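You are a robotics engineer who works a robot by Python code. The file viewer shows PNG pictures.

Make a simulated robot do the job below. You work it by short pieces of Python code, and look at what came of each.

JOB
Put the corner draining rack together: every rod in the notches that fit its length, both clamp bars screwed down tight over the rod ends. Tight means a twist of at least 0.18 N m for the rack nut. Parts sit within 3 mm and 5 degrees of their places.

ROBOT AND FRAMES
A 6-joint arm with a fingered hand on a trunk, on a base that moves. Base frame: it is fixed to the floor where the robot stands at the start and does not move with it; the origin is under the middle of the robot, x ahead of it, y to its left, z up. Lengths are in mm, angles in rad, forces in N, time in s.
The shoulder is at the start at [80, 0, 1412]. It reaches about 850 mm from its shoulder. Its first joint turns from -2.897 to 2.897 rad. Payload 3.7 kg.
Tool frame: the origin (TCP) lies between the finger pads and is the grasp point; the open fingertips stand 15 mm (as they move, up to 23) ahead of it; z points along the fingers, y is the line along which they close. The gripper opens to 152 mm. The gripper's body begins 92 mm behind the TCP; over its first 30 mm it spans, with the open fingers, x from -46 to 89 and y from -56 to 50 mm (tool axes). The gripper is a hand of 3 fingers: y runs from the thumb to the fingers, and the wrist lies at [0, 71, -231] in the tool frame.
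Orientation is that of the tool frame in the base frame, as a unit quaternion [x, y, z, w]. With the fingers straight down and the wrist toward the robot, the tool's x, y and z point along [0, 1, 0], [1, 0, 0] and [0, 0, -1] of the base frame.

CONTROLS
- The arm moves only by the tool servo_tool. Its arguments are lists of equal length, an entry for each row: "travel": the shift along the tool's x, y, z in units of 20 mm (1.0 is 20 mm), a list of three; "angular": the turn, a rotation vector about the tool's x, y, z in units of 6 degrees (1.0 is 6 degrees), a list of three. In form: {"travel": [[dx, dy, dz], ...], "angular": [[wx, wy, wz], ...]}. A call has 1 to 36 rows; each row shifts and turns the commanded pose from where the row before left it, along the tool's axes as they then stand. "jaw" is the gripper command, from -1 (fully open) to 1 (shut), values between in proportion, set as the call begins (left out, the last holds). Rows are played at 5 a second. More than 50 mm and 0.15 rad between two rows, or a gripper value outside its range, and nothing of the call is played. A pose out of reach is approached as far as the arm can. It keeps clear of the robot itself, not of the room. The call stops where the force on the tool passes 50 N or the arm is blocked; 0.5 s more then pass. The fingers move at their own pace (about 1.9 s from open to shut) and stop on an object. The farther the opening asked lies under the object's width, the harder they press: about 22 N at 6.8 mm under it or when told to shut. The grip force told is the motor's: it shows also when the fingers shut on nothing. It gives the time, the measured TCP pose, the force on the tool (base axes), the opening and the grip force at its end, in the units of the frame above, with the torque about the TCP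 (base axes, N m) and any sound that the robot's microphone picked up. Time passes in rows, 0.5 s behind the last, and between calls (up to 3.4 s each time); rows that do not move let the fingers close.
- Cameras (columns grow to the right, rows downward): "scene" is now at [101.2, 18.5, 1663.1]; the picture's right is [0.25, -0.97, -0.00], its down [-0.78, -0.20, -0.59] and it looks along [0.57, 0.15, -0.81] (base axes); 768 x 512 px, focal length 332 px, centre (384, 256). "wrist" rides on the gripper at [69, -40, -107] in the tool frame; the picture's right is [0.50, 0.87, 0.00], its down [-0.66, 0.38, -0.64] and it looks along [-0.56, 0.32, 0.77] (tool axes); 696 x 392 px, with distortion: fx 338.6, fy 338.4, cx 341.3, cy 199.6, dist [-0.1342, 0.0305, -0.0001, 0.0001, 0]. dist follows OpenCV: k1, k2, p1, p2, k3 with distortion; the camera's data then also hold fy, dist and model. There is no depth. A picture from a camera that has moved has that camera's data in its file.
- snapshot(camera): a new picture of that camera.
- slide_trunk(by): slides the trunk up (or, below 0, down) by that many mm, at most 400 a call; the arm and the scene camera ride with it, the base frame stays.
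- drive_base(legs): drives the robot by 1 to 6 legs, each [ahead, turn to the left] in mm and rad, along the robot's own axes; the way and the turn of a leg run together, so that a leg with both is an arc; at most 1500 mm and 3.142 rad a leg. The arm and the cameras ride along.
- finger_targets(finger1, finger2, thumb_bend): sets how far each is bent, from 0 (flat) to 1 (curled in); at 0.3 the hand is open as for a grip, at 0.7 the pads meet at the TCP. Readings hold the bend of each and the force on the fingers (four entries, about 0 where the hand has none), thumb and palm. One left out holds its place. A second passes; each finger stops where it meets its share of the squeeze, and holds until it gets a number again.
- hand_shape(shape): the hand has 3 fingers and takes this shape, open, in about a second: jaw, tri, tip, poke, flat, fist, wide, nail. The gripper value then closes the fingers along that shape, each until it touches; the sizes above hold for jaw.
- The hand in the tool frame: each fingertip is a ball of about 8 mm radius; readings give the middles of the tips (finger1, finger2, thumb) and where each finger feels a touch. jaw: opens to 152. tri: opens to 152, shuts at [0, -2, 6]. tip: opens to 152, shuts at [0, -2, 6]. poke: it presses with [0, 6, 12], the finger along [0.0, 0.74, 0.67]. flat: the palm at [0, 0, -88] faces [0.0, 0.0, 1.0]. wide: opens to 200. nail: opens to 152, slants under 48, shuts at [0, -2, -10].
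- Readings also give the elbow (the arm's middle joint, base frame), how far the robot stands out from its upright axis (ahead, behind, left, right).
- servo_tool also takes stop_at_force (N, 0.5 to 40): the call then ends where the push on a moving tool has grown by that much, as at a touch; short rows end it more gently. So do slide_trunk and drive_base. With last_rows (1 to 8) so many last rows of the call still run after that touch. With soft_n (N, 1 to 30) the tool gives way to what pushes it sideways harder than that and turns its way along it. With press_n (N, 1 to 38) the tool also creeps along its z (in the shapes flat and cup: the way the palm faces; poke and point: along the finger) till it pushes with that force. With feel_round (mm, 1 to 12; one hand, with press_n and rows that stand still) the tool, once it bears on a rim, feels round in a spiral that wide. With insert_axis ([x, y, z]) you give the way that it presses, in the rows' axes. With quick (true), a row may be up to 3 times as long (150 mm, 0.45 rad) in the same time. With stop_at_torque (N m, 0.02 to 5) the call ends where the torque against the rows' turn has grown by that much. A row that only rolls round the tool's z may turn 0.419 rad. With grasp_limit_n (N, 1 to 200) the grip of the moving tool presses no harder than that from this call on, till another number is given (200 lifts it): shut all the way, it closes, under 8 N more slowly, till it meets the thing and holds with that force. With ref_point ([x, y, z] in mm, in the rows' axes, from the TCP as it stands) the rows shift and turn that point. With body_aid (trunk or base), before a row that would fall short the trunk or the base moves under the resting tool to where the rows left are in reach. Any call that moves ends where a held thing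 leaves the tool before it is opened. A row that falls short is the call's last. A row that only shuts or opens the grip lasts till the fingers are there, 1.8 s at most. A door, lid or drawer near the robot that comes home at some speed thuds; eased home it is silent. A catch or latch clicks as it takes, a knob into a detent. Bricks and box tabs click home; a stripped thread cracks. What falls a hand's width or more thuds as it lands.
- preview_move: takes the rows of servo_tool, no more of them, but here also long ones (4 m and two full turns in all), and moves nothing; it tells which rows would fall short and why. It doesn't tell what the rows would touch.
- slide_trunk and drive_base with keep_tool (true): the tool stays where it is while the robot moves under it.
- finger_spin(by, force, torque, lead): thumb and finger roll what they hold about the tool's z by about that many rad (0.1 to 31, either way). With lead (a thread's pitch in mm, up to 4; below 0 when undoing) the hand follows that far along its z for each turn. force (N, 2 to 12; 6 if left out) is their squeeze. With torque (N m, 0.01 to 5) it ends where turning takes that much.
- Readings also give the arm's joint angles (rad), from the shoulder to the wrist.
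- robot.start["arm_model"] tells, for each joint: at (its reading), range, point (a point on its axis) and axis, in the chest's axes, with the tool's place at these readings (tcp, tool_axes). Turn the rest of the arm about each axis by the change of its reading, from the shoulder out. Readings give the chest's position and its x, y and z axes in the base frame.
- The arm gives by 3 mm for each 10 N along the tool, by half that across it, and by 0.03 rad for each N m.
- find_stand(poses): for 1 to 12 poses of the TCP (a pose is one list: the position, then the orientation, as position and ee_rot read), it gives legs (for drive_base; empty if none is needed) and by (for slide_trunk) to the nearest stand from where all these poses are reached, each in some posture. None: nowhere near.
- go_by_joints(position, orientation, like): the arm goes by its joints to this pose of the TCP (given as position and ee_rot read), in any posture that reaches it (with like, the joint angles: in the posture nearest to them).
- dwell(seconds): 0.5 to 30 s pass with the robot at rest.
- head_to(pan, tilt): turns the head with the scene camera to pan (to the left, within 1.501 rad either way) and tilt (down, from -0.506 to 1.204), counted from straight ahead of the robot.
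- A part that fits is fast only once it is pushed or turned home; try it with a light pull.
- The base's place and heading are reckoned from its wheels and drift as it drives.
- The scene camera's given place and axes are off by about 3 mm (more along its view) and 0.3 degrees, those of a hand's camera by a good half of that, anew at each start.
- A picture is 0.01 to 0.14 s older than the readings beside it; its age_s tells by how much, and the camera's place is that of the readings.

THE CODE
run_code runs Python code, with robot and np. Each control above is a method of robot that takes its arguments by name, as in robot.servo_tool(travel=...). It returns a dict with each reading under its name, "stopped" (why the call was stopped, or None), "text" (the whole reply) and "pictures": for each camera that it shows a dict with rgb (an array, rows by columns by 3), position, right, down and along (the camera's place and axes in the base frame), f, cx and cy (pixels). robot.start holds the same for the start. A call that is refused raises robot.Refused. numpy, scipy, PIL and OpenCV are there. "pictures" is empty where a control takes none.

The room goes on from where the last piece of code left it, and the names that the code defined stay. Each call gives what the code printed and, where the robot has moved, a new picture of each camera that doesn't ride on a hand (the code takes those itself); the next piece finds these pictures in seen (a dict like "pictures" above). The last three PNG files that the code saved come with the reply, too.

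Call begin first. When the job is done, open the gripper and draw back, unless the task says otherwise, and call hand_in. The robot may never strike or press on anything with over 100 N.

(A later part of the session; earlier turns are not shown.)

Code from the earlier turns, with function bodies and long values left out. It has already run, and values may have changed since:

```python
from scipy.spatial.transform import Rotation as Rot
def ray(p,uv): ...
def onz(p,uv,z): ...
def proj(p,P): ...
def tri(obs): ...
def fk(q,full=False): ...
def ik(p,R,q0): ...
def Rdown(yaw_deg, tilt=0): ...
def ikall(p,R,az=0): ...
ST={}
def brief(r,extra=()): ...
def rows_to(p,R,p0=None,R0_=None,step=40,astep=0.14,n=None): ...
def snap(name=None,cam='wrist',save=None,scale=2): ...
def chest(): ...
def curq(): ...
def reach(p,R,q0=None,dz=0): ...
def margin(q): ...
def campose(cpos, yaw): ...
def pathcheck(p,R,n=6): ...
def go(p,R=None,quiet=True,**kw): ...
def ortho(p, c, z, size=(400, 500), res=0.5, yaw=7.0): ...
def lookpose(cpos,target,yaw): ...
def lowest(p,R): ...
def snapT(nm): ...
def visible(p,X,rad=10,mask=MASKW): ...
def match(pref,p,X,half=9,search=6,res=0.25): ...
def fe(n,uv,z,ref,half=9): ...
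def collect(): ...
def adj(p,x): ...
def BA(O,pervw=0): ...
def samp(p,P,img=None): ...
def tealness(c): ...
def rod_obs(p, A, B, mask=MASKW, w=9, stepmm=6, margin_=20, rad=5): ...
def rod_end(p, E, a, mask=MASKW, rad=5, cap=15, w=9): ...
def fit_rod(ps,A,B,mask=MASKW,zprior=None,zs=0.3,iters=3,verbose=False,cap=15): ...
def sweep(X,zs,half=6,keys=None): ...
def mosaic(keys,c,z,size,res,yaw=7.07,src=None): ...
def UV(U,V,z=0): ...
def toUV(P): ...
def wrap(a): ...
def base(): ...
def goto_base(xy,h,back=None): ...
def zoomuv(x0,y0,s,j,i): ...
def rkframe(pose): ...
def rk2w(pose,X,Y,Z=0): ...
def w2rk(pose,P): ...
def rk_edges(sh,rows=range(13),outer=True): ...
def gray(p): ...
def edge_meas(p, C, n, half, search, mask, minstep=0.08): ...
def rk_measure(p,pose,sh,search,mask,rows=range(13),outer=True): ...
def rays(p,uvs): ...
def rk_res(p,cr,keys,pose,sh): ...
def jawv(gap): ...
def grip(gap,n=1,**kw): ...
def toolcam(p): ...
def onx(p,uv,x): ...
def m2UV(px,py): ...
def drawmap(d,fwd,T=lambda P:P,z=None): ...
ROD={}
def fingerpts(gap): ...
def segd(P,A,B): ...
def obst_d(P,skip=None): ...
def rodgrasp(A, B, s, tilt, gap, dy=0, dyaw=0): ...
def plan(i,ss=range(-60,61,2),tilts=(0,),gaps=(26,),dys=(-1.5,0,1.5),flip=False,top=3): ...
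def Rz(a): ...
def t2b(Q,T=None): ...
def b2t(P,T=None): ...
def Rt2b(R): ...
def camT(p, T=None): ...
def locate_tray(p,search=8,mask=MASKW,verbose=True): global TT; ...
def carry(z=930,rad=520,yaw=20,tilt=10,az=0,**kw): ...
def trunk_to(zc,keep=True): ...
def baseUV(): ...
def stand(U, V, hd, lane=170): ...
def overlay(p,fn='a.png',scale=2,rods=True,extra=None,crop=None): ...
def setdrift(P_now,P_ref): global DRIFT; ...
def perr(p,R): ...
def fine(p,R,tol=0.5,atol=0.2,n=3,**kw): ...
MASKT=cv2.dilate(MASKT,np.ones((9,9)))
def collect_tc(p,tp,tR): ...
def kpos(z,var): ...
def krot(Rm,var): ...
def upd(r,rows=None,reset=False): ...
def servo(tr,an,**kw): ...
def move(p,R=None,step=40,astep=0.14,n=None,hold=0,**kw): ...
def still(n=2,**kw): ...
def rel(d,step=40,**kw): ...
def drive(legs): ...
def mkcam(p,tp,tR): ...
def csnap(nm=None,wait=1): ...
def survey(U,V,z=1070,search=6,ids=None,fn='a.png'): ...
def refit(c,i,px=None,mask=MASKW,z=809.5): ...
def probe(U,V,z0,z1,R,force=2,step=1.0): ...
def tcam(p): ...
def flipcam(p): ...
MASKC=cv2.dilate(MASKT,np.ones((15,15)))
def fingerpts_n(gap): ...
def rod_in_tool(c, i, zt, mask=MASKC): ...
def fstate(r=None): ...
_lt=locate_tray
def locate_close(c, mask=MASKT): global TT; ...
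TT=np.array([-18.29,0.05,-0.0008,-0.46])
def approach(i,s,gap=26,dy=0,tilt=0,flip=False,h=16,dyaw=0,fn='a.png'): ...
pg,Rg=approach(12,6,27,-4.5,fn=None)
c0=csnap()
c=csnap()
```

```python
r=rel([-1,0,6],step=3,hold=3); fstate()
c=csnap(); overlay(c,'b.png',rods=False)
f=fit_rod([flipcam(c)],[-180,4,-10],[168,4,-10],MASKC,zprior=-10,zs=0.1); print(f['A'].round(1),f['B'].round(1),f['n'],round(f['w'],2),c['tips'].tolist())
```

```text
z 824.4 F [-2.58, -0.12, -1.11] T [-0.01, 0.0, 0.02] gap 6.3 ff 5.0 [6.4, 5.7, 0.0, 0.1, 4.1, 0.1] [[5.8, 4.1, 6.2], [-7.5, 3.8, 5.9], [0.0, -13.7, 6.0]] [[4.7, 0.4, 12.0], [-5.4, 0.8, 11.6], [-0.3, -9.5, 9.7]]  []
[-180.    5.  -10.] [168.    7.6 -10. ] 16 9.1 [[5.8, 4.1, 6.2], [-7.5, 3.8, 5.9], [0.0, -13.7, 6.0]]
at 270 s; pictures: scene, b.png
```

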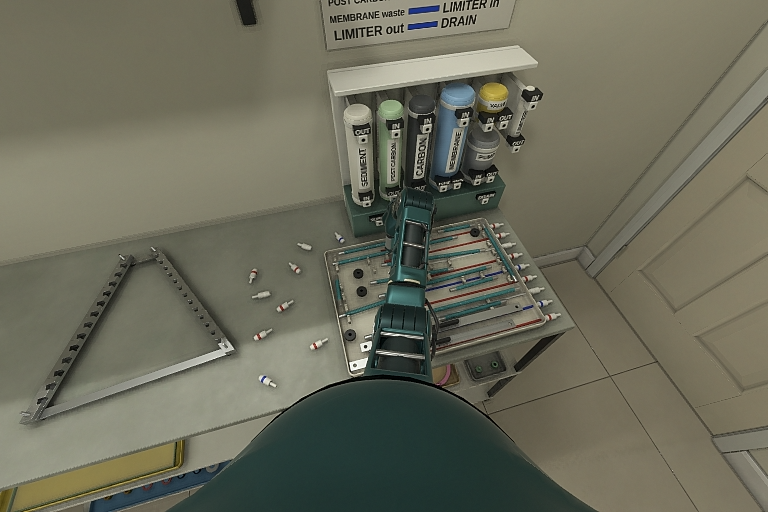

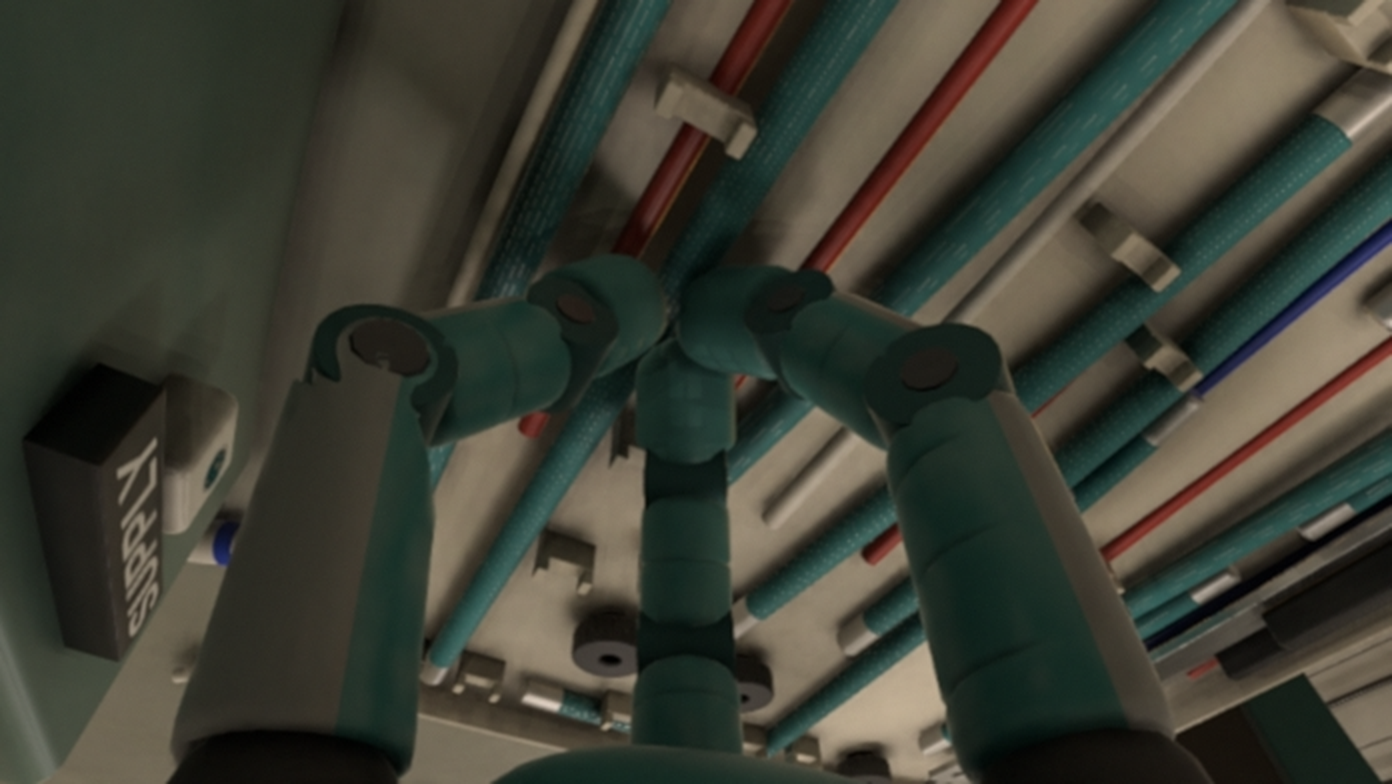

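```python
rel([0,0,-3],step=3); grip(26); still(2); rel([0,0,30],step=10)
def ft(f1=None,f2=None,th=None):
    kw={}
    if f1 is not None: kw['finger1']=float(f1)
    if f2 is not None: kw['finger2']=float(f2)
    if th is not None: kw['thumb_bend']=float(th)
    return upd(robot.finger_targets(**kw))
for f_,t_ in ((0.6,0.6),(0.63,0.63),(0.63,0.66),(0.63,0.7),(0.63,0.73),(0.63,0.77),(0.6,0.82),(0.6,0.6),(0.63,0.63)):
    r=ft(f_,f_,t_); print(f_,t_,r['shape'],r['bend'],r['fingertips'],r['finger_gap'],r['finger forces'])
    if t_ in (0.77,): c=csnap(); overlay(c,'b.png',rods=False)
print(r['text'])
```

```text
0.6 0.6 fingers [0.6, 0.61, 0.61] [[23.4, 12.5, 6.2], [-23.0, 12.5, 6.1], [0.0, -26.7, 6.4]] 31.6 [0.0, 0.0, 0.0, 0.1, 0.1, 0.0]
0.63 0.63 fingers [0.62, 0.63, 0.63] [[20.0, 12.6, 5.1], [-18.6, 11.2, 6.3], [-0.2, -22.6, 5.5]] 23.8 [0.0, 0.0, 0.0, 0.1, 0.1, 0.1]
0.63 0.66 fingers [0.63, 0.63, 0.66] [[19.4, 11.1, 6.1], [-18.6, 11.2, 6.3], [-0.2, -15.6, 6.4]] 18.1 [0.0, 0.0, 0.0, 0.0, 0.1, 0.0]
0.63 0.7 fingers [0.63, 0.63, 0.7] [[19.4, 11.1, 6.1], [-18.6, 11.2, 6.3], [-0.1, -8.3, 6.3]] 12.5 [0.0, 0.1, 0.0, 0.0, 0.0, 0.0]
0.63 0.73 fingers [0.63, 0.63, 0.73] [[19.4, 11.1, 6.1], [-18.6, 11.2, 6.3], [0.7, -2.9, 3.8]] 8.9 [0.0, 0.0, 0.1, 0.1, 0.0, 0.0]
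0.63 0.77 fingers [0.63, 0.63, 0.8] [[19.4, 11.1, 6.1], [-18.6, 11.2, 6.3], [-0.4, 3.8, -2.0]] 6.8 [0.0, 0.0, 0.1, 0.1, 0.0, 0.0]
0.6 0.82 fingers [0.6, 0.6, 0.82] [[24.0, 14.2, 6.2], [-23.2, 12.9, 6.5], [0.3, 10.3, -8.7]] 13.0 [0.0, 0.0, 0.0, 0.0, 0.1, 0.0]
0.6 0.6 fingers [0.6, 0.6, 0.71] [[24.0, 14.2, 6.2], [-23.2, 12.9, 6.5], [0.3, 0.9, -5.9]] 14.2 [0.0, 0.0, 0.0, 0.1, 0.1, 0.1]
0.63 0.63 fingers [0.63, 0.63, 0.63] [[18.4, 10.9, 5.5], [-18.5, 10.3, 5.5], [0.8, -18.7, 4.3]] 20.1 [0.1, 0.1, 0.0, 0.0, 0.1, 0.0]
clock: 283.8
position: [810.1, 23.7, 852.8]
ee_rot: [0.746, -0.666, -0.001, 0.0]
force: [0.1, 0.1, 0.1]
mean force: [-0.02, -0.05, -0.14]
ft_torque: [0.02, 0.0, 0.01]
finger_gap: 20.1
finger_force: 0.1
shape: fingers
bend: [0.63, 0.63, 0.63]
finger forces: [0.1, 0.1, 0.0, 0.0, 0.1, 0.0]
fingertips: [[18.4, 10.9, 5.5], [-18.5, 10.3, 5.5], [0.8, -18.7, 4.3]]
joint angles: [0.122, 0.644, 0.0, 1.23, 0.257, -1.225, 2.756]
elbow: [489.4, 83.7, 1038.2]
trunk travel left (down, up): [-651.0, 189.0]
robot x, y, heading: [187.6, 159.7, -0.148]
stands out: [718.0, 268.0, 304.0, 304.0]
chest position: [186.1, 158.9, 1290.2]
chest axes: [[0.9892, -0.1465, -0.0001], [0.1465, 0.9892, 0.0], [0.0, 0.0, 1.0]]
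head pan, tilt: [0.0, 0.949]
stops so far: 1
at 284 s; pictures: scene, b.png
```

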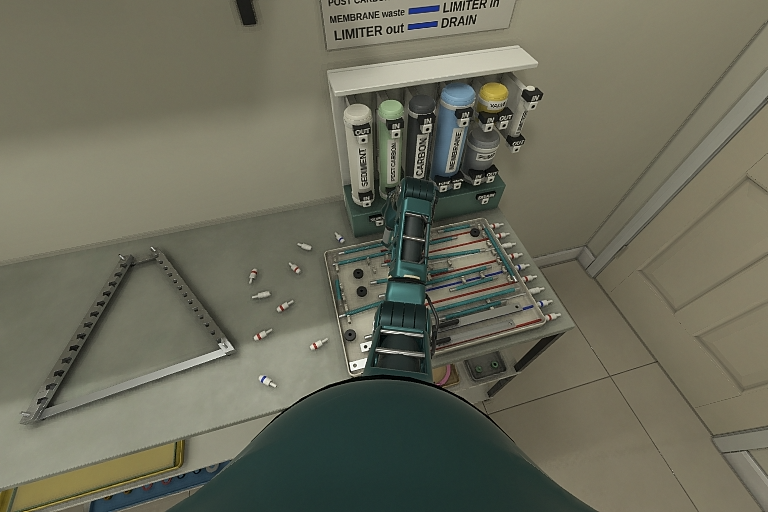

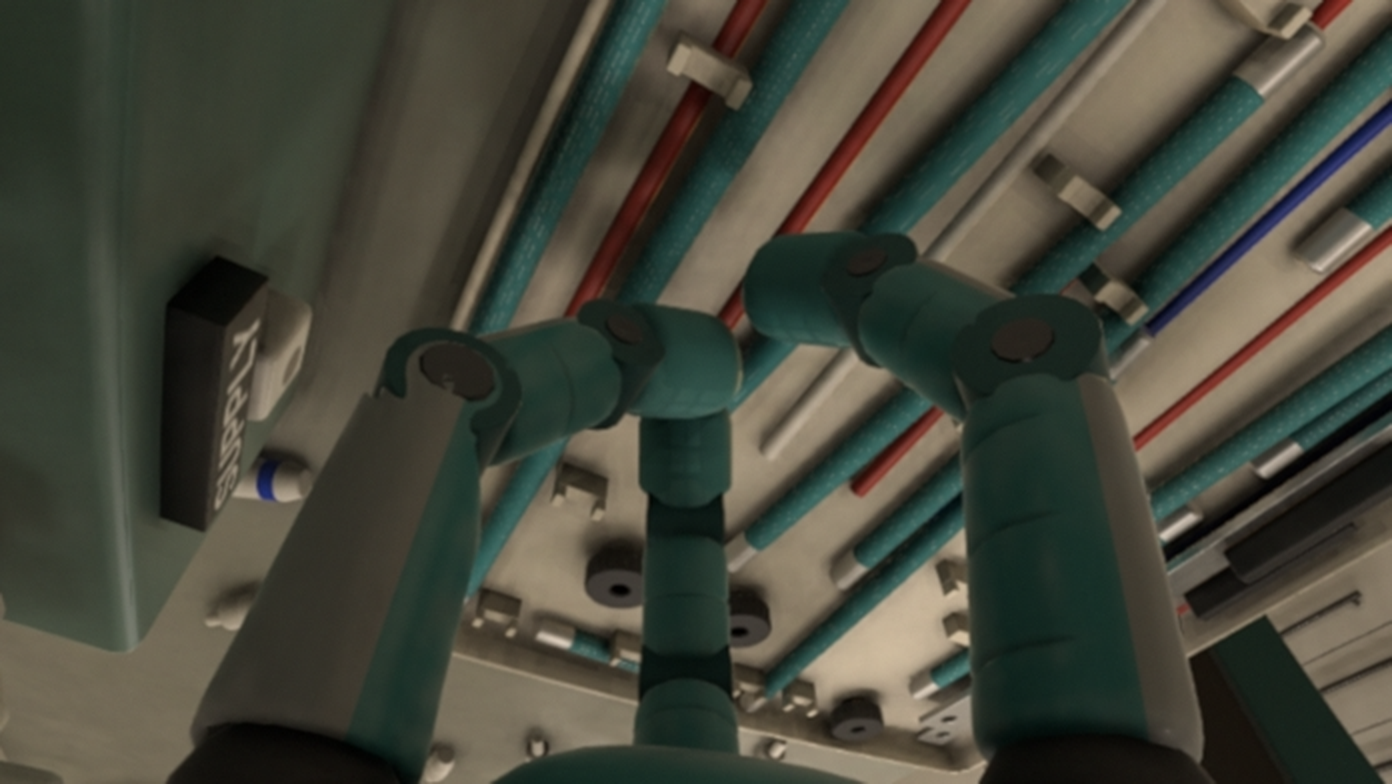

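```python
def b2r(b): return 8+(0.7-b)*190
def rodgrasp2(A,B,s,ry=-1.0,tilt=0,zt=10.3,dyaw=0):
    # the rod's axis lies at tool y=ry, z=zt
    a=(B-A)/np.linalg.norm(B-A); y=np.cross([0,0,-1.],a); y/=np.linalg.norm(y); z=np.cross(a,y)
    R=np.stack([a,y,z],1)@Rot.from_rotvec([0,0,np.radians(dyaw)]).as_matrix()@Rot.from_rotvec([np.radians(tilt),0,0]).as_matrix()
    return (A+B)/2+a*s-R@[0,ry,zt],R
def approach(i,s,fb=0.63,tb=0.65,ry=-1,tilt=0,flip=False,h=16,dyaw=0,fn='a.png',zfix=True):
    if ST['r']['shape'] not in('tip','fingers'):
        upd(robot.hand_shape(shape='tip')); grip(30)
    ft(fb,fb,tb); still(1)
    def target():
        A,B=[t2b(P) for P in (ROD[i][::-1] if flip else ROD[i])]
        return rodgrasp2(A,B,s,ry,tilt,dyaw=dyaw)
    pg,Rg=target()
    if np.linalg.norm((ST['p']-pg)[:2])>15:
        zc=max(870,min(ST['p'][2],900))
        if ST['p'][2]<zc: rel([0,0,zc-ST['p'][2]])
        go([pg[0],pg[1],zc],Rg)
    go(pg+[0,0,h+4],Rg); c=csnap(wait=2)
    locate_close(c,MASKC)
    refit(c,i,mask=MASKC,z=809.5 if zfix else None)
    pg,Rg=target(); move(pg+[0,0,h],Rg,hold=2)
    if fn: overlay(c,fn)
    return pg,Rg
ROD[12]=[ROD[12][0]+[2,0,0],ROD[12][1]+[4,0,0]]
pg,Rg=approach(12,6,fn=None)
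r=move(pg+[0,0,3],Rg,step=4,stop_at_force=3); fstate()
r=still(6,press_n=3,grasp_limit_n=10); fstate()
c0=csnap()
ft(th=0.73); fstate(); still(3); fstate()
c=csnap(); overlay(c,'b.png',rods=False)
for cc in (c0,c):
    f=fit_rod([flipcam(cc)],[-180,0,-10],[168,0,-10],MASKC,zprior=-10,zs=0.1); print(f['A'].round(1),f['B'].round(1),f['n'],round(f['w'],2),cc['tips'].tolist())
```

```text
close fix 2 [0. 0. 0. 0.]
rod 12 [829.6 102.4 809.5] [ 828.4 -246.7  809.5] moved [-0.6 -0.5 -0. ] [-0.5 -0.5 -0. ] L 348.6 19 1 0 9.2
z 822.8 F [-0.3, 0.4, 0.3] T [-0.01, -0.01, 0.0] gap 19.7 ff 0.0 [0.1, 0.0, 0.0, 0.0, 0.0, 0.1] [[18.4, 10.9, 5.5], [-18.5, 10.3, 5.5], [-0.1, -18.3, 7.3]] None  []
z 819.9 F [-0.4, -0.04, 2.26] T [0.01, 0.08, 0.03] gap 18.6 ff 3.3 [2.0, 3.2, 0.0, 0.0, 0.0, 0.0] [[18.2, 11.1, 7.4], [-18.3, 11.1, 7.1], [-0.1, -18.3, 7.3]] [[16.5, 8.1, 15.0], [-17.4, 9.5, 16.0], None]  []
z 820.1 F [-0.12, 0.34, 2.09] T [0.0, 0.03, -0.01] gap 14.3 ff 2.1 [1.2, 2.0, 0.0, 0.0, 1.3, 0.0] [[18.8, 10.7, 6.2], [-19.9, 11.0, 7.3], [-0.4, -10.6, 7.0]] [[19.1, 4.2, 8.5], [-18.1, 8.8, 13.8], [0.4, -5.0, 9.3]]  []
z 820.0 F [0.11, 0.21, 2.48] T [0.01, -0.04, -0.01] gap 13.6 ff 4.7 [1.0, 1.6, 0.0, 0.1, 4.7, 0.1] [[18.8, 10.7, 6.2], [-17.8, 9.4, 5.2], [0.5, -10.8, 7.3]] [[18.9, 4.0, 9.1], [-18.2, 4.2, 8.6], [-0.4, -7.1, 11.6]]  []
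[-180.     0.4  -10. ] [ 1.68e+02  1.00e-01 -1.00e+01] 20 9.05 [[19.1, 10.9, 6.0], [-19.0, 10.6, 6.3], [-0.5, -17.2, 7.1]]
[-180.    -0.2  -10. ] [168.   -0.4 -10. ] 20 9.03 [[18.8, 10.7, 6.2], [-17.8, 9.8, 5.9], [0.5, -10.8, 7.3]]
at 293 s; pictures: scene, b.png
```

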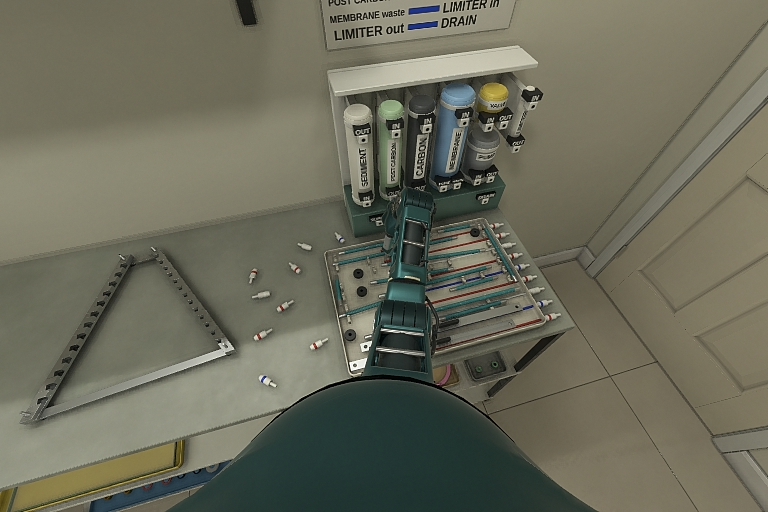

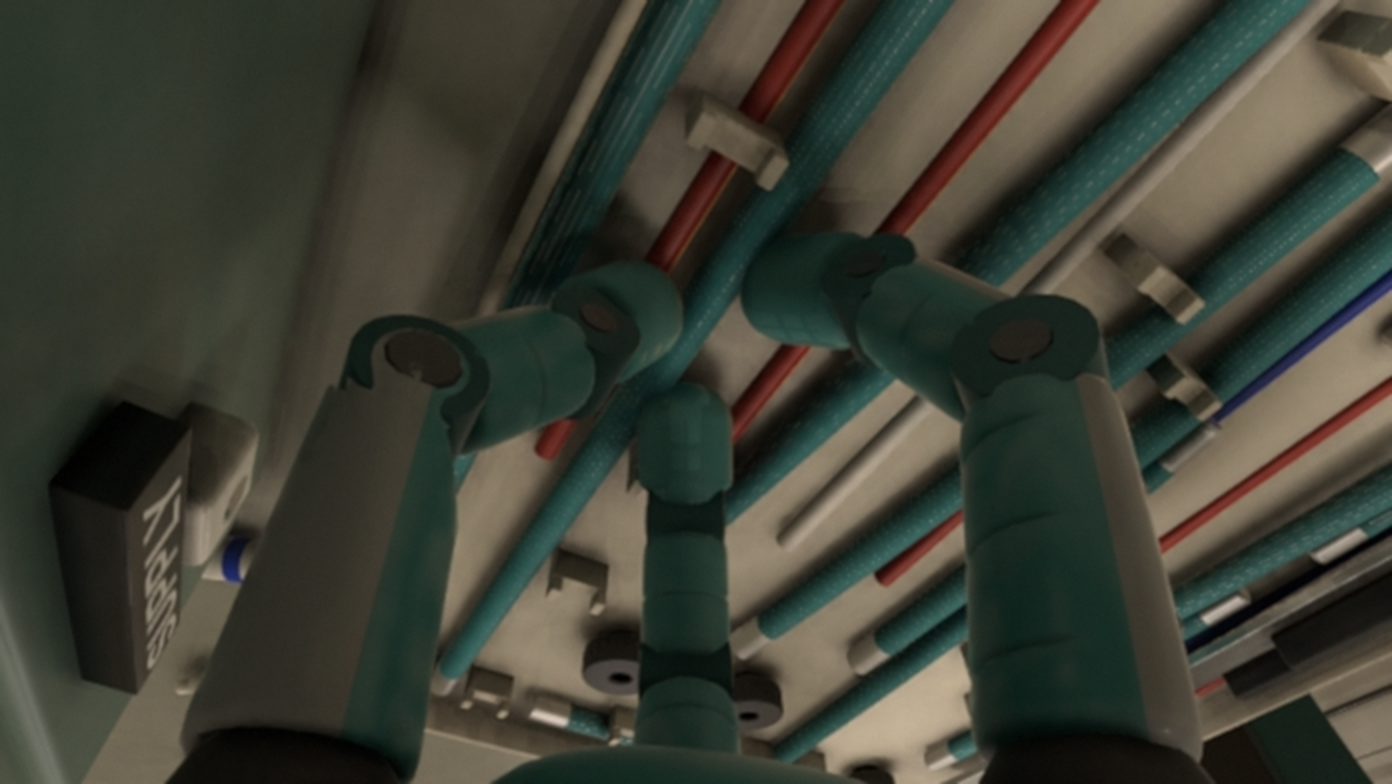

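```python
for k in range(3):
    r=rel([0,0,3],step=1.5,hold=3); fstate()
c=csnap(); overlay(c,'b.png',rods=False)
f=fit_rod([flipcam(c)],[-180,0,-10],[168,0,-10],MASKC,zprior=-10,zs=0.1); print(f['A'].round(1),f['B'].round(1),f['n'],round(f['w'],2),c['tips'].tolist())
```

```text
z 823.1 F [-0.06, 0.22, 0.82] T [0.02, 0.02, -0.01] gap 11.3 ff 2.9 [2.5, 0.4, 0.0, 0.0, 2.7, 0.0] [[18.7, 11.2, 6.2], [-20.6, 12.0, 7.6], [0.8, -5.9, 5.4]] [[20.0, 5.3, 12.6], [-21.3, 5.7, 12.1], [0.3, -2.1, 10.8]]  []
z 826.2 F [-0.11, -0.33, 0.55] T [-0.04, 0.0, 0.05] gap 9.0 ff 2.8 [0.2, 2.6, 0.0, 0.1, 2.9, 0.1] [[20.0, 11.7, 6.0], [-20.7, 10.9, 5.9], [-0.5, -2.1, 4.6]] [None, [-21.1, 7.1, 15.5], [-1.1, -0.7, 14.0]]  []
z 827.1 F [-0.11, -0.02, -0.11] T [0.0, -0.06, 0.02] gap 5.0 ff 0.4 [0.0, 0.0, 0.0, 0.0, 0.0, 0.0] [[19.4, 10.1, 6.9], [-18.2, 10.8, 6.2], [-0.2, 3.9, 3.3]] None stopped in row 4: the held thing left the tool; the commanded pose is now the measured one ['stopped in row 4: the held thing left the tool; the commanded pose is now the measured one']
[-180.     1.6  -10. ] [168.   0. -10.] 14 8.68 [[19.4, 10.1, 6.9], [-18.2, 10.8, 6.2], [0.4, 3.0, 3.1]]
at 297 s; pictures: scene, b.png
```

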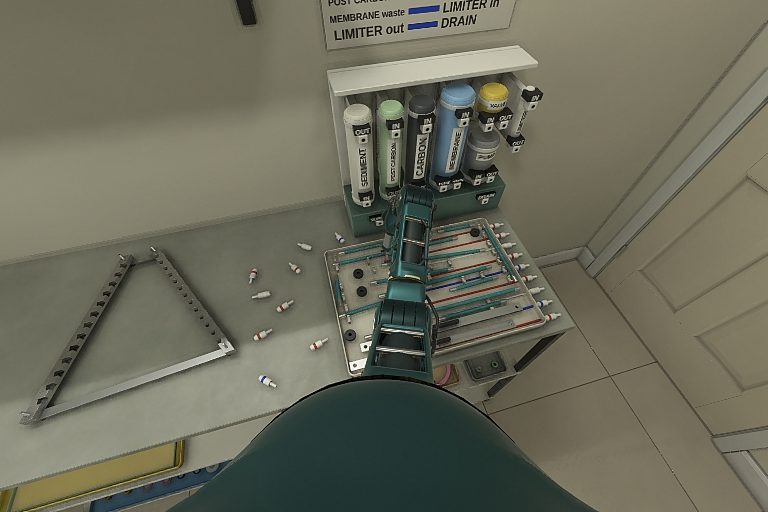

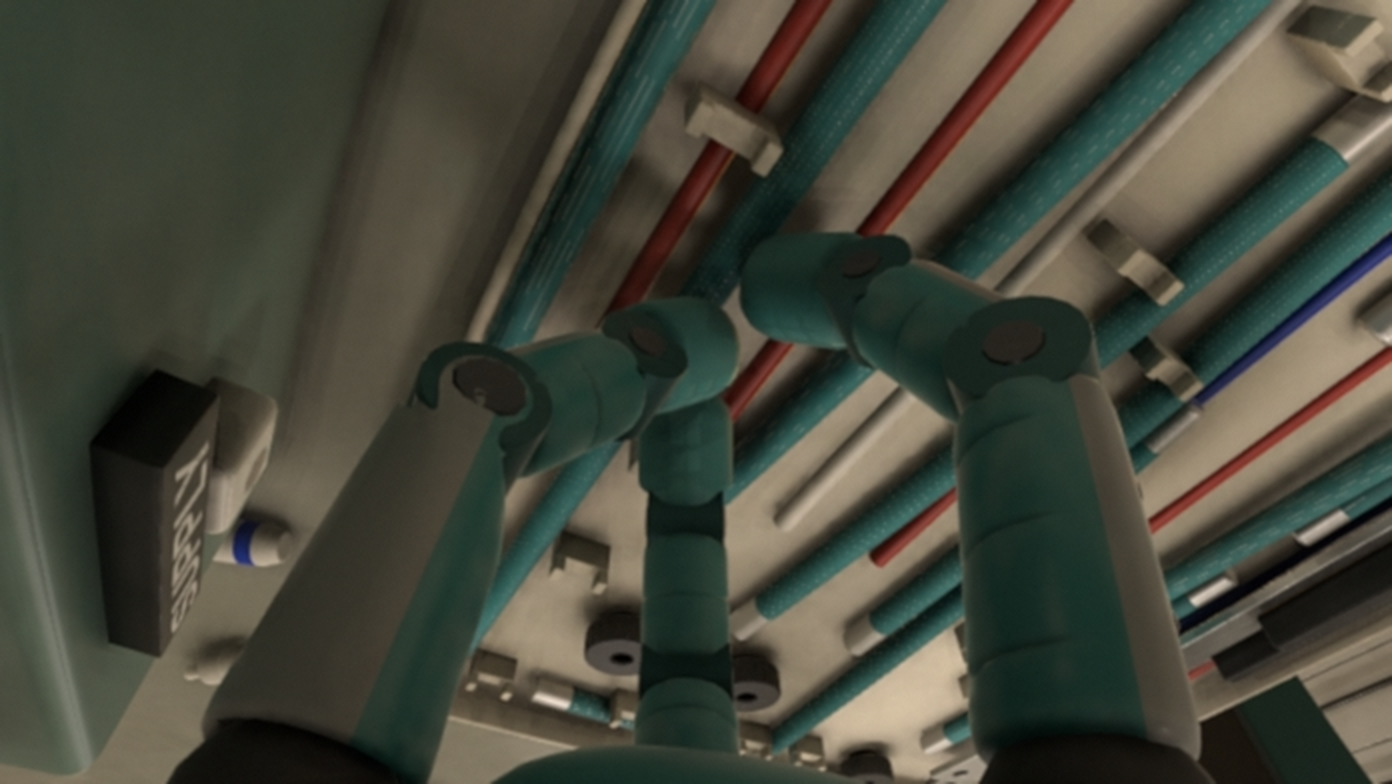

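```python
rel([0,0,20],step=10); ft(0.63,0.63,0.65); still(3,grasp_limit_n=200)
pg,Rg=approach(12,6,fn=None,ry=0)
r=move(pg+[0,0,3],Rg,step=4,stop_at_force=3); fstate()
r=still(8,press_n=6); fstate()
ft(th=0.75); fstate(); 
for k in range(3): still(4); fstate()
for k in range(6):
    r=rel([0,0,1],hold=2); fstate()
    if r['stopped']: break
c=csnap(); overlay(c,'b.png',rods=False)
```

```text
close fix 1 [0. 0. 0. 0.]
rod 12 [828.6 102.5 809.5] [ 825.7 -246.6  809.5] moved [-1.  0.  0.] [-2.6  0.1  0. ] L 349.1 21 1 0 9.2
z 822.6 F [0.4, 0.1, 0.1] T [-0.03, -0.02, -0.03] gap 19.1 ff 0.4 [0.2, 0.1, 0.0, 0.1, 0.0, 0.1] [[19.4, 10.1, 6.9], [-18.2, 10.8, 6.2], [0.2, -18.0, 6.3]] None  []
z 818.4 F [-0.76, 0.06, 4.56] T [-0.03, -0.01, -0.02] gap 17.9 ff 2.1 [3.0, 0.1, 0.0, 0.0, 1.7, 0.0] [[18.2, 10.4, 5.7], [-19.2, 13.2, 5.4], [-0.5, -16.8, 6.7]] [[17.1, 10.1, 15.1], None, [-0.3, -18.9, 14.5]]  []
z 822.2 F [-0.68, 0.15, 6.49] T [-0.02, 0.05, 0.01] gap 12.3 ff 8.0 [4.3, 5.6, 0.1, 0.0, 5.3, 0.0] [[18.6, 10.3, 7.4], [-18.7, 11.4, 7.4], [0.4, -8.1, 5.2]] [[18.3, 8.1, 14.4], [-17.5, 6.6, 13.5], [0.4, -3.7, 9.6]]  []
z 822.3 F [-1.03, 0.28, 8.19] T [0.02, 0.06, 0.02] gap 12.3 ff 8.0 [4.0, 5.2, 0.0, 0.0, 5.4, 0.1] [[18.6, 10.3, 7.4], [-18.7, 11.4, 7.4], [0.4, -8.1, 5.2]] [[19.2, 8.4, 13.4], [-18.1, 7.4, 12.8], [0.7, -4.7, 9.1]]  []
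z 822.3 F [-0.84, 0.25, 8.02] T [-0.01, 0.08, 0.05] gap 12.3 ff 7.4 [3.9, 5.0, 0.1, 0.0, 5.5, 0.0] [[18.6, 10.3, 7.4], [-18.7, 11.4, 7.4], [0.4, -8.1, 5.2]] [[18.7, 7.9, 12.9], [-17.9, 6.7, 12.5], [0.5, -4.0, 8.9]]  []
z 822.3 F [-0.87, 0.28, 8.1] T [0.05, 0.08, 0.03] gap 12.3 ff 7.9 [3.9, 4.9, 0.0, 0.0, 5.6, 0.0] [[18.6, 10.3, 7.4], [-18.7, 11.4, 7.4], [0.4, -8.1, 5.2]] [[19.0, 7.9, 13.7], [-18.0, 7.1, 13.1], [-0.2, -4.2, 8.5]]  []
z 822.3 F [1.58, 0.07, 5.1] T [-0.01, -0.01, -0.02] gap 12.3 ff 4.9 [2.4, 1.3, 0.1, 0.1, 5.7, 0.0] [[20.2, 11.9, 4.6], [-20.3, 12.1, 4.9], [-0.5, -5.3, 4.3]] [[19.7, 5.3, 9.5], [-21.3, 6.1, 9.3], [-0.7, -2.0, 8.4]]  []
z 823.0 F [-1.72, -0.05, 7.02] T [0.0, 0.02, 0.0] gap 9.3 ff 4.9 [2.8, 2.5, 0.1, 0.0, 5.5, 0.1] [[17.6, 10.8, 6.4], [-17.9, 10.2, 6.1], [0.9, -7.2, 4.9]] [[17.8, 5.2, 9.9], [-17.6, 5.4, 9.5], [0.2, -1.8, 8.9]]  []
z 823.6 F [-0.9, -0.27, 5.35] T [0.06, 0.04, -0.04] gap 6.6 ff 8.4 [5.2, 3.6, 0.0, 0.0, 8.5, 0.0] [[16.1, 8.7, 5.1], [-16.0, 9.1, 7.2], [0.3, -6.5, 4.1]] [[17.5, 3.6, 14.8], [-16.2, 4.1, 11.2], [-0.2, -3.3, 9.3]]  []
z 824.0 F [-1.75, -0.56, 4.06] T [0.02, 0.0, -0.03] gap 6.7 ff 9.4 [5.5, 3.9, 0.0, 0.0, 10.0, 0.1] [[16.1, 8.7, 5.1], [-14.9, 8.6, 6.5], [0.3, -6.5, 4.1]] [[15.5, 4.3, 13.8], [-16.3, 4.2, 13.5], [0.2, -3.0, 8.8]]  []
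z 824.2 F [-1.2, -0.15, 2.96] T [0.01, 0.03, -0.05] gap 6.4 ff 7.0 [4.6, 2.5, 0.1, 0.0, 6.8, 0.0] [[14.8, 8.4, 4.4], [-14.9, 8.6, 6.5], [0.3, -6.5, 4.1]] [[14.9, 2.4, 13.7], [-16.0, 2.9, 14.4], [-0.2, -2.9, 9.2]]  []
z 824.5 F [-0.75, -0.3, 2.49] T [-0.02, 0.0, 0.0] gap 11.5 ff 1.1 [0.1, 0.1, 0.1, 0.1, 1.9, 0.0] [[21.1, 11.7, 7.2], [-21.1, 13.3, 5.9], [0.8, -2.7, 3.8]] [None, None, [-0.4, -2.1, 11.4]]  []
at 316 s; pictures: scene, b.png
```

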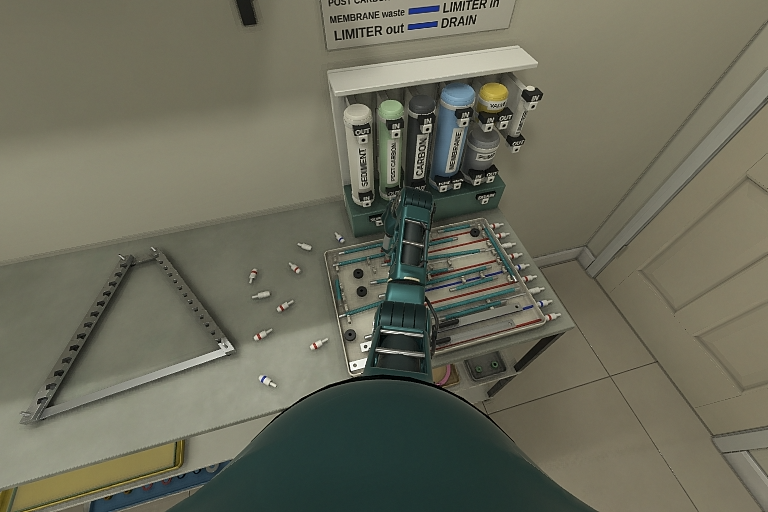

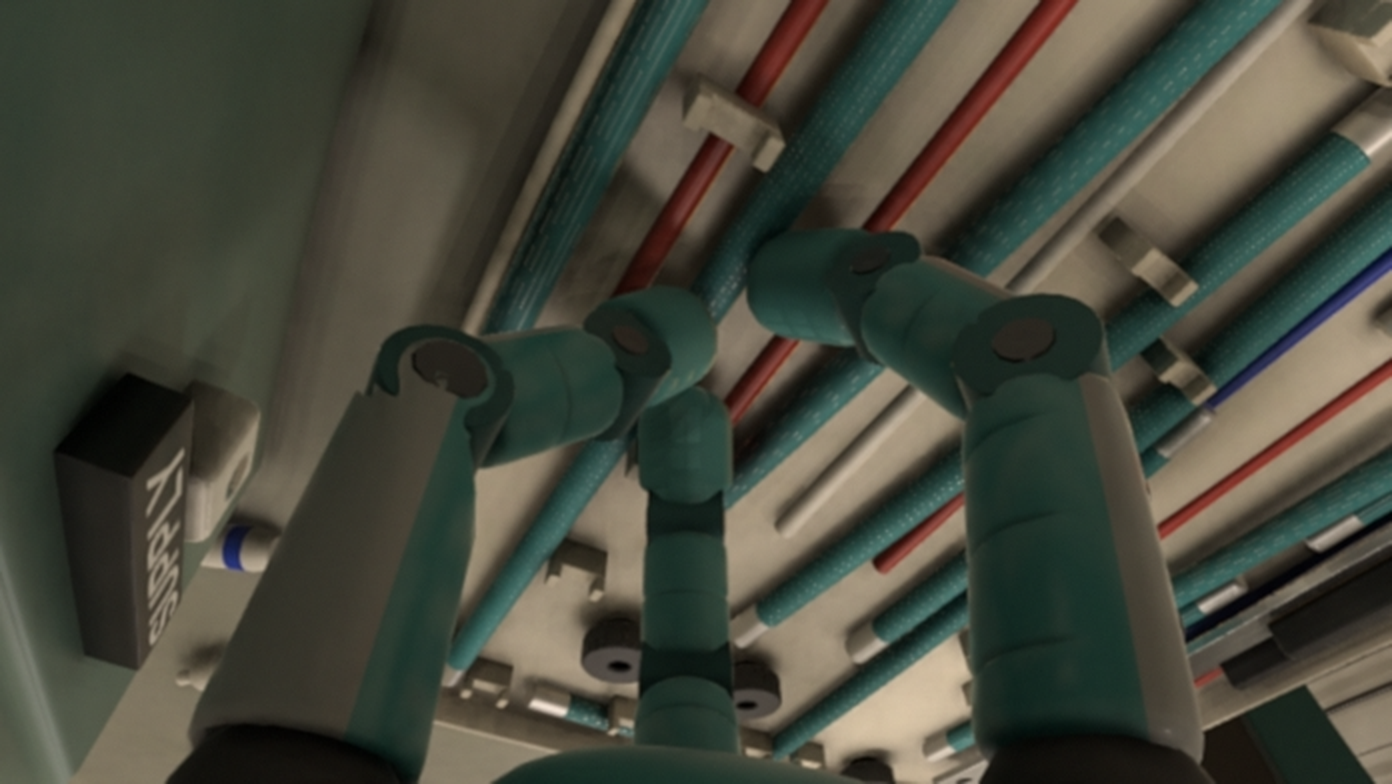

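```python
rel([0,0,25],step=10)
upd(robot.hand_shape(shape='nail')) if False else None
rel([-40,0,40]); c=survey(760,-130,fn=None)
for i in (12,9,8,6,10,7): refit(c,i)
overlay(c)
def nailpts(gap):
    r=(gap+16)/2; out=[]
    for dx,dy in ((0.866,0.5),(-0.866,0.5),(0,-1)):
        for rr,z in ((r-2,-9.3),(r+4,-11),(r+10,-12.4),(r+16,-13.9),(r+21.5,-15.1),(r+26,-20),(r+31,-26),(r+36,-32)):
            out.append((dx*rr,dy*rr,z))
    return np.array(out)
def plan_n(i,ss=range(-90,91,2),gaps=(24,),rys=(-5,-3.5),flip=False,top=3,dyaws=(0,),rad=7.5):
    A,B=ROD[i][::-1] if flip else ROD[i]; L=np.linalg.norm(B-A); out=[]
    for s in ss:
      if abs(s)>L/2-20: continue
      for g in gaps:
        for ry in rys:
          for dw in dyaws:
            p,R=rodgrasp2(A,B,s,ry,zt=-6.5,dyaw=dw)
            c=min(obst_d(p+nailpts(g)@R.T,i).min(),obst_d(p+nailpts(10)@R.T,i).min())-rad
            out.append((round(min(c,2)-abs(s)*0.02,2),s,g,ry,dw,round(c,1)))
    out.sort(reverse=True); return [tuple(float(x) for x in o) for o in out[:top]]
for i in sorted(ROD): print(i,plan_n(i,top=2))
```

```text
tray 22 / 22 [-1.66863e+01 -1.38450e+00 -1.00000e-04 -9.47000e-02] res px 0.2
rod 12 [826.5 104.  809.5] [ 826.1 -244.7  809.5] moved [-2.   1.5 -0. ] [ 0.3  1.9 -0. ] L 348.7 50 1 1 9.2
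rod 9 [793.6 -18.4 809.5] [ 767.3 -301.1  809.5] moved [-0.1  0.1  0. ] [-0.1 -0.2  0. ] L 283.9 41 1 1 9.3
rod 8 [859.7  82.1 809.5] [ 859.9 -179.1  809.5] moved [2.6 0.4 0. ] [ 4.5 -0.1  0. ] L 261.2 37 1 1 9.2
rod 6 [748.3  22.2 809.5] [ 732.9 -195.3  809.5] moved [0.1 0.  0. ] [-0.3  0.4  0. ] L 218.1 22 1 1 9.5
rod 10 [704.9  12.2 809.5] [ 713.7 -293.5  809.5] moved [-0.1 -0.1  0. ] [ 0.  -0.4  0. ] L 305.8 41 1 1 9.3
rod 7 [677.7 117.1 809.5] [ 699.5 -122.   809.5] moved [ 0.  -0.3 -0. ] [ 0.  -0.1 -0. ] L 240.4 19 0 1 9.5
0 [(-7.5, 0.0, 24.0, -3.5, 0.0, -7.5), (-7.5, 0.0, 24.0, -5.0, 0.0, -7.5)]
1 [(-7.5, 0.0, 24.0, -3.5, 0.0, -7.5), (-7.5, 0.0, 24.0, -5.0, 0.0, -7.5)]
2 [(-4.15, 0.0, 24.0, -5.0, 0.0, -4.1), (-4.18, -2.0, 24.0, -5.0, 0.0, -4.1)]
3 [(-7.5, 0.0, 24.0, -5.0, 0.0, -7.5), (-7.54, 2.0, 24.0, -5.0, 0.0, -7.5)]
4 [(-8.8, 64.0, 24.0, -5.0, 0.0, -7.5), (-8.82, 66.0, 24.0, -3.5, 0.0, -7.5)]
5 [(-7.5, 0.0, 24.0, -3.5, 0.0, -7.5), (-7.5, 0.0, 24.0, -5.0, 0.0, -7.5)]
6 [(-0.03, -76.0, 24.0, -5.0, 0.0, 1.5), (-0.05, -74.0, 24.0, -5.0, 0.0, 1.4)]
7 [(-6.36, -36.0, 24.0, -5.0, 0.0, -5.6), (-6.84, -36.0, 24.0, -3.5, 0.0, -6.1)]
8 [(-7.5, 0.0, 24.0, -3.5, 0.0, -7.5), (-7.5, 0.0, 24.0, -5.0, 0.0, -7.5)]
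9 [(0.24, 88.0, 24.0, -3.5, 0.0, 2.8), (0.24, 88.0, 24.0, -5.0, 0.0, 2.7)]
10 [(-2.6, 66.0, 24.0, -5.0, 0.0, -1.3), (-2.62, 66.0, 24.0, -3.5, 0.0, -1.3)]
11 [(0.1, 56.0, 24.0, -3.5, 0.0, 1.2), (0.09, 54.0, 24.0, -3.5, 0.0, 1.2)]
12 [(-6.58, 4.0, 24.0, -5.0, 0.0, -6.5), (-6.6, 0.0, 24.0, -5.0, 0.0, -6.6)]
at 322 s; pictures: scene, a.png
```

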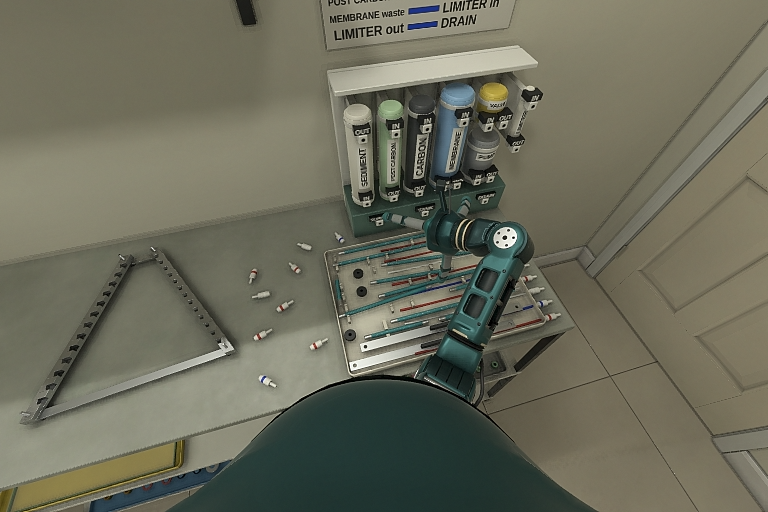

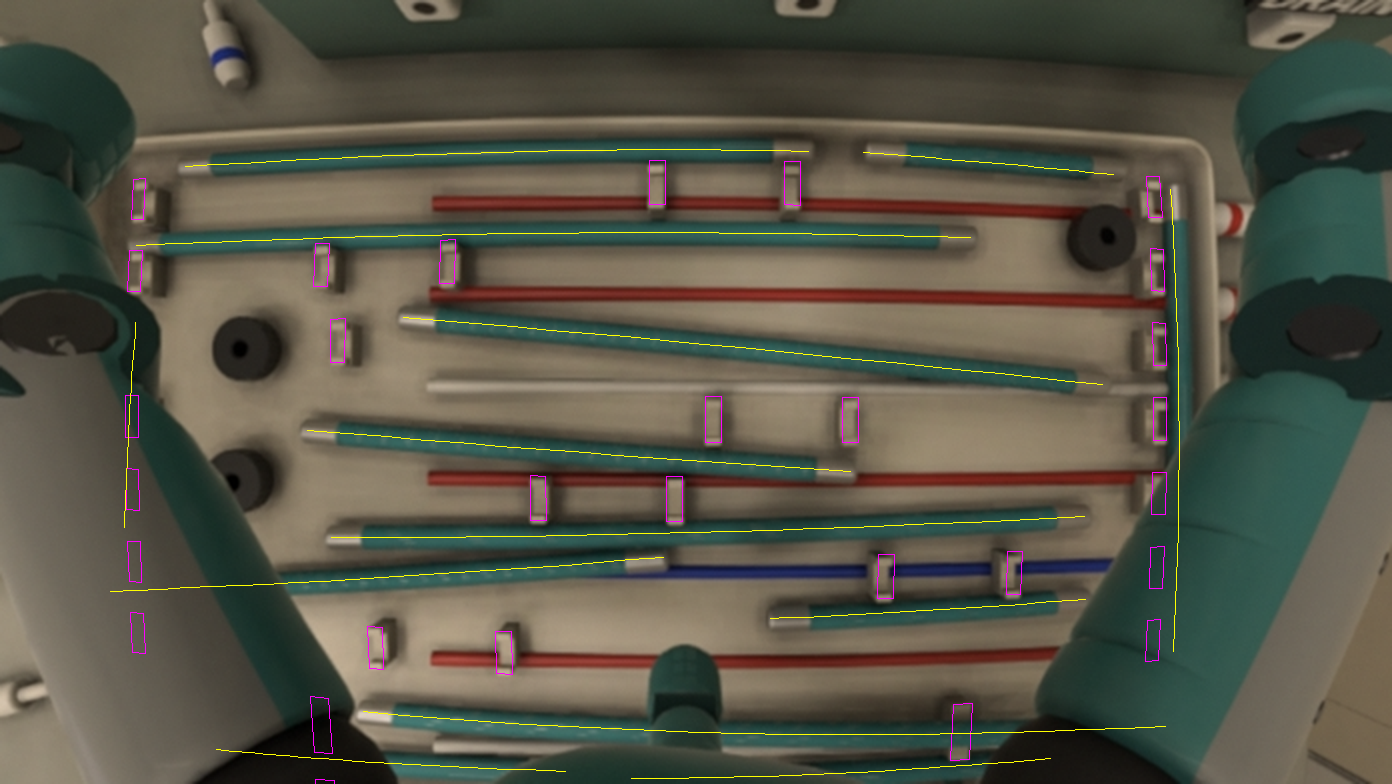

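```python
c2_=survey(660,-190,fn=None)
refit([c,c2_],11,z=None); 
for i in (2,4): refit(c2_,i)
overlay(c2_)
def approach(i,s,fb=0.63,tb=0.65,ry=-1,tilt=0,flip=False,h=16,dyaw=0,fn='a.png',zfix=True,zt=10.3,dorefit=True):
    if ST['r']['shape'] not in('tip','fingers'):
        upd(robot.hand_shape(shape='tip')); grip(30)
    ft(fb,fb,tb); still(1)
    def target():
        A,B=[t2b(P) for P in (ROD[i][::-1] if flip else ROD[i])]
        return rodgrasp2(A,B,s,ry,tilt,dyaw=dyaw,zt=zt)
    pg,Rg=target()
    if np.linalg.norm((ST['p']-pg)[:2])>15:
        zc=max(870,min(ST['p'][2],900))
        if ST['p'][2]<zc: rel([0,0,zc-ST['p'][2]])
        go([pg[0],pg[1],zc],Rg)
    go(pg+[0,0,h+4],Rg); c=csnap(wait=2)
    locate_close(c,MASKC)
    if dorefit: refit(c,i,mask=MASKC,z=809.5 if zfix else None)
    pg,Rg=target(); move(pg+[0,0,h],Rg,hold=2)
    if fn: overlay(c,fn)
    return pg,Rg
pg,Rg=approach(11,3,tb=0.63,zt=7,ry=-2,dorefit=False,fn='b.png',h=20)
```

```text
tray 19 / 19 [-1.78032e+01 -3.09700e-01 -2.60000e-03 -7.30000e-03] res px 0.14
rod 11 [632.3   1.3 808.2] [ 628.  -328.6  818.8] moved [-0.1  0.1 -1.2] [-0.7 -3.1 -4.3] L 330.1 69 2 1 9.7
rod 2 [ 674.8 -165.1  809.5] [ 679.2 -295.6  809.5] moved [-0.  -0.8  0. ] [ 0.  -0.2  0. ] L 130.5 16 1 1 9.4
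rod 4 [ 607.7 -109.8  809.5] [ 611.2 -284.3  809.5] moved [-0.1 -0.5  0. ] [ 0.2 -0.7  0. ] L 174.5 23 1 1 9.4
close fix 2 [0. 0. 0. 0.]
at 333 s; pictures: scene, a.png, b.png
```

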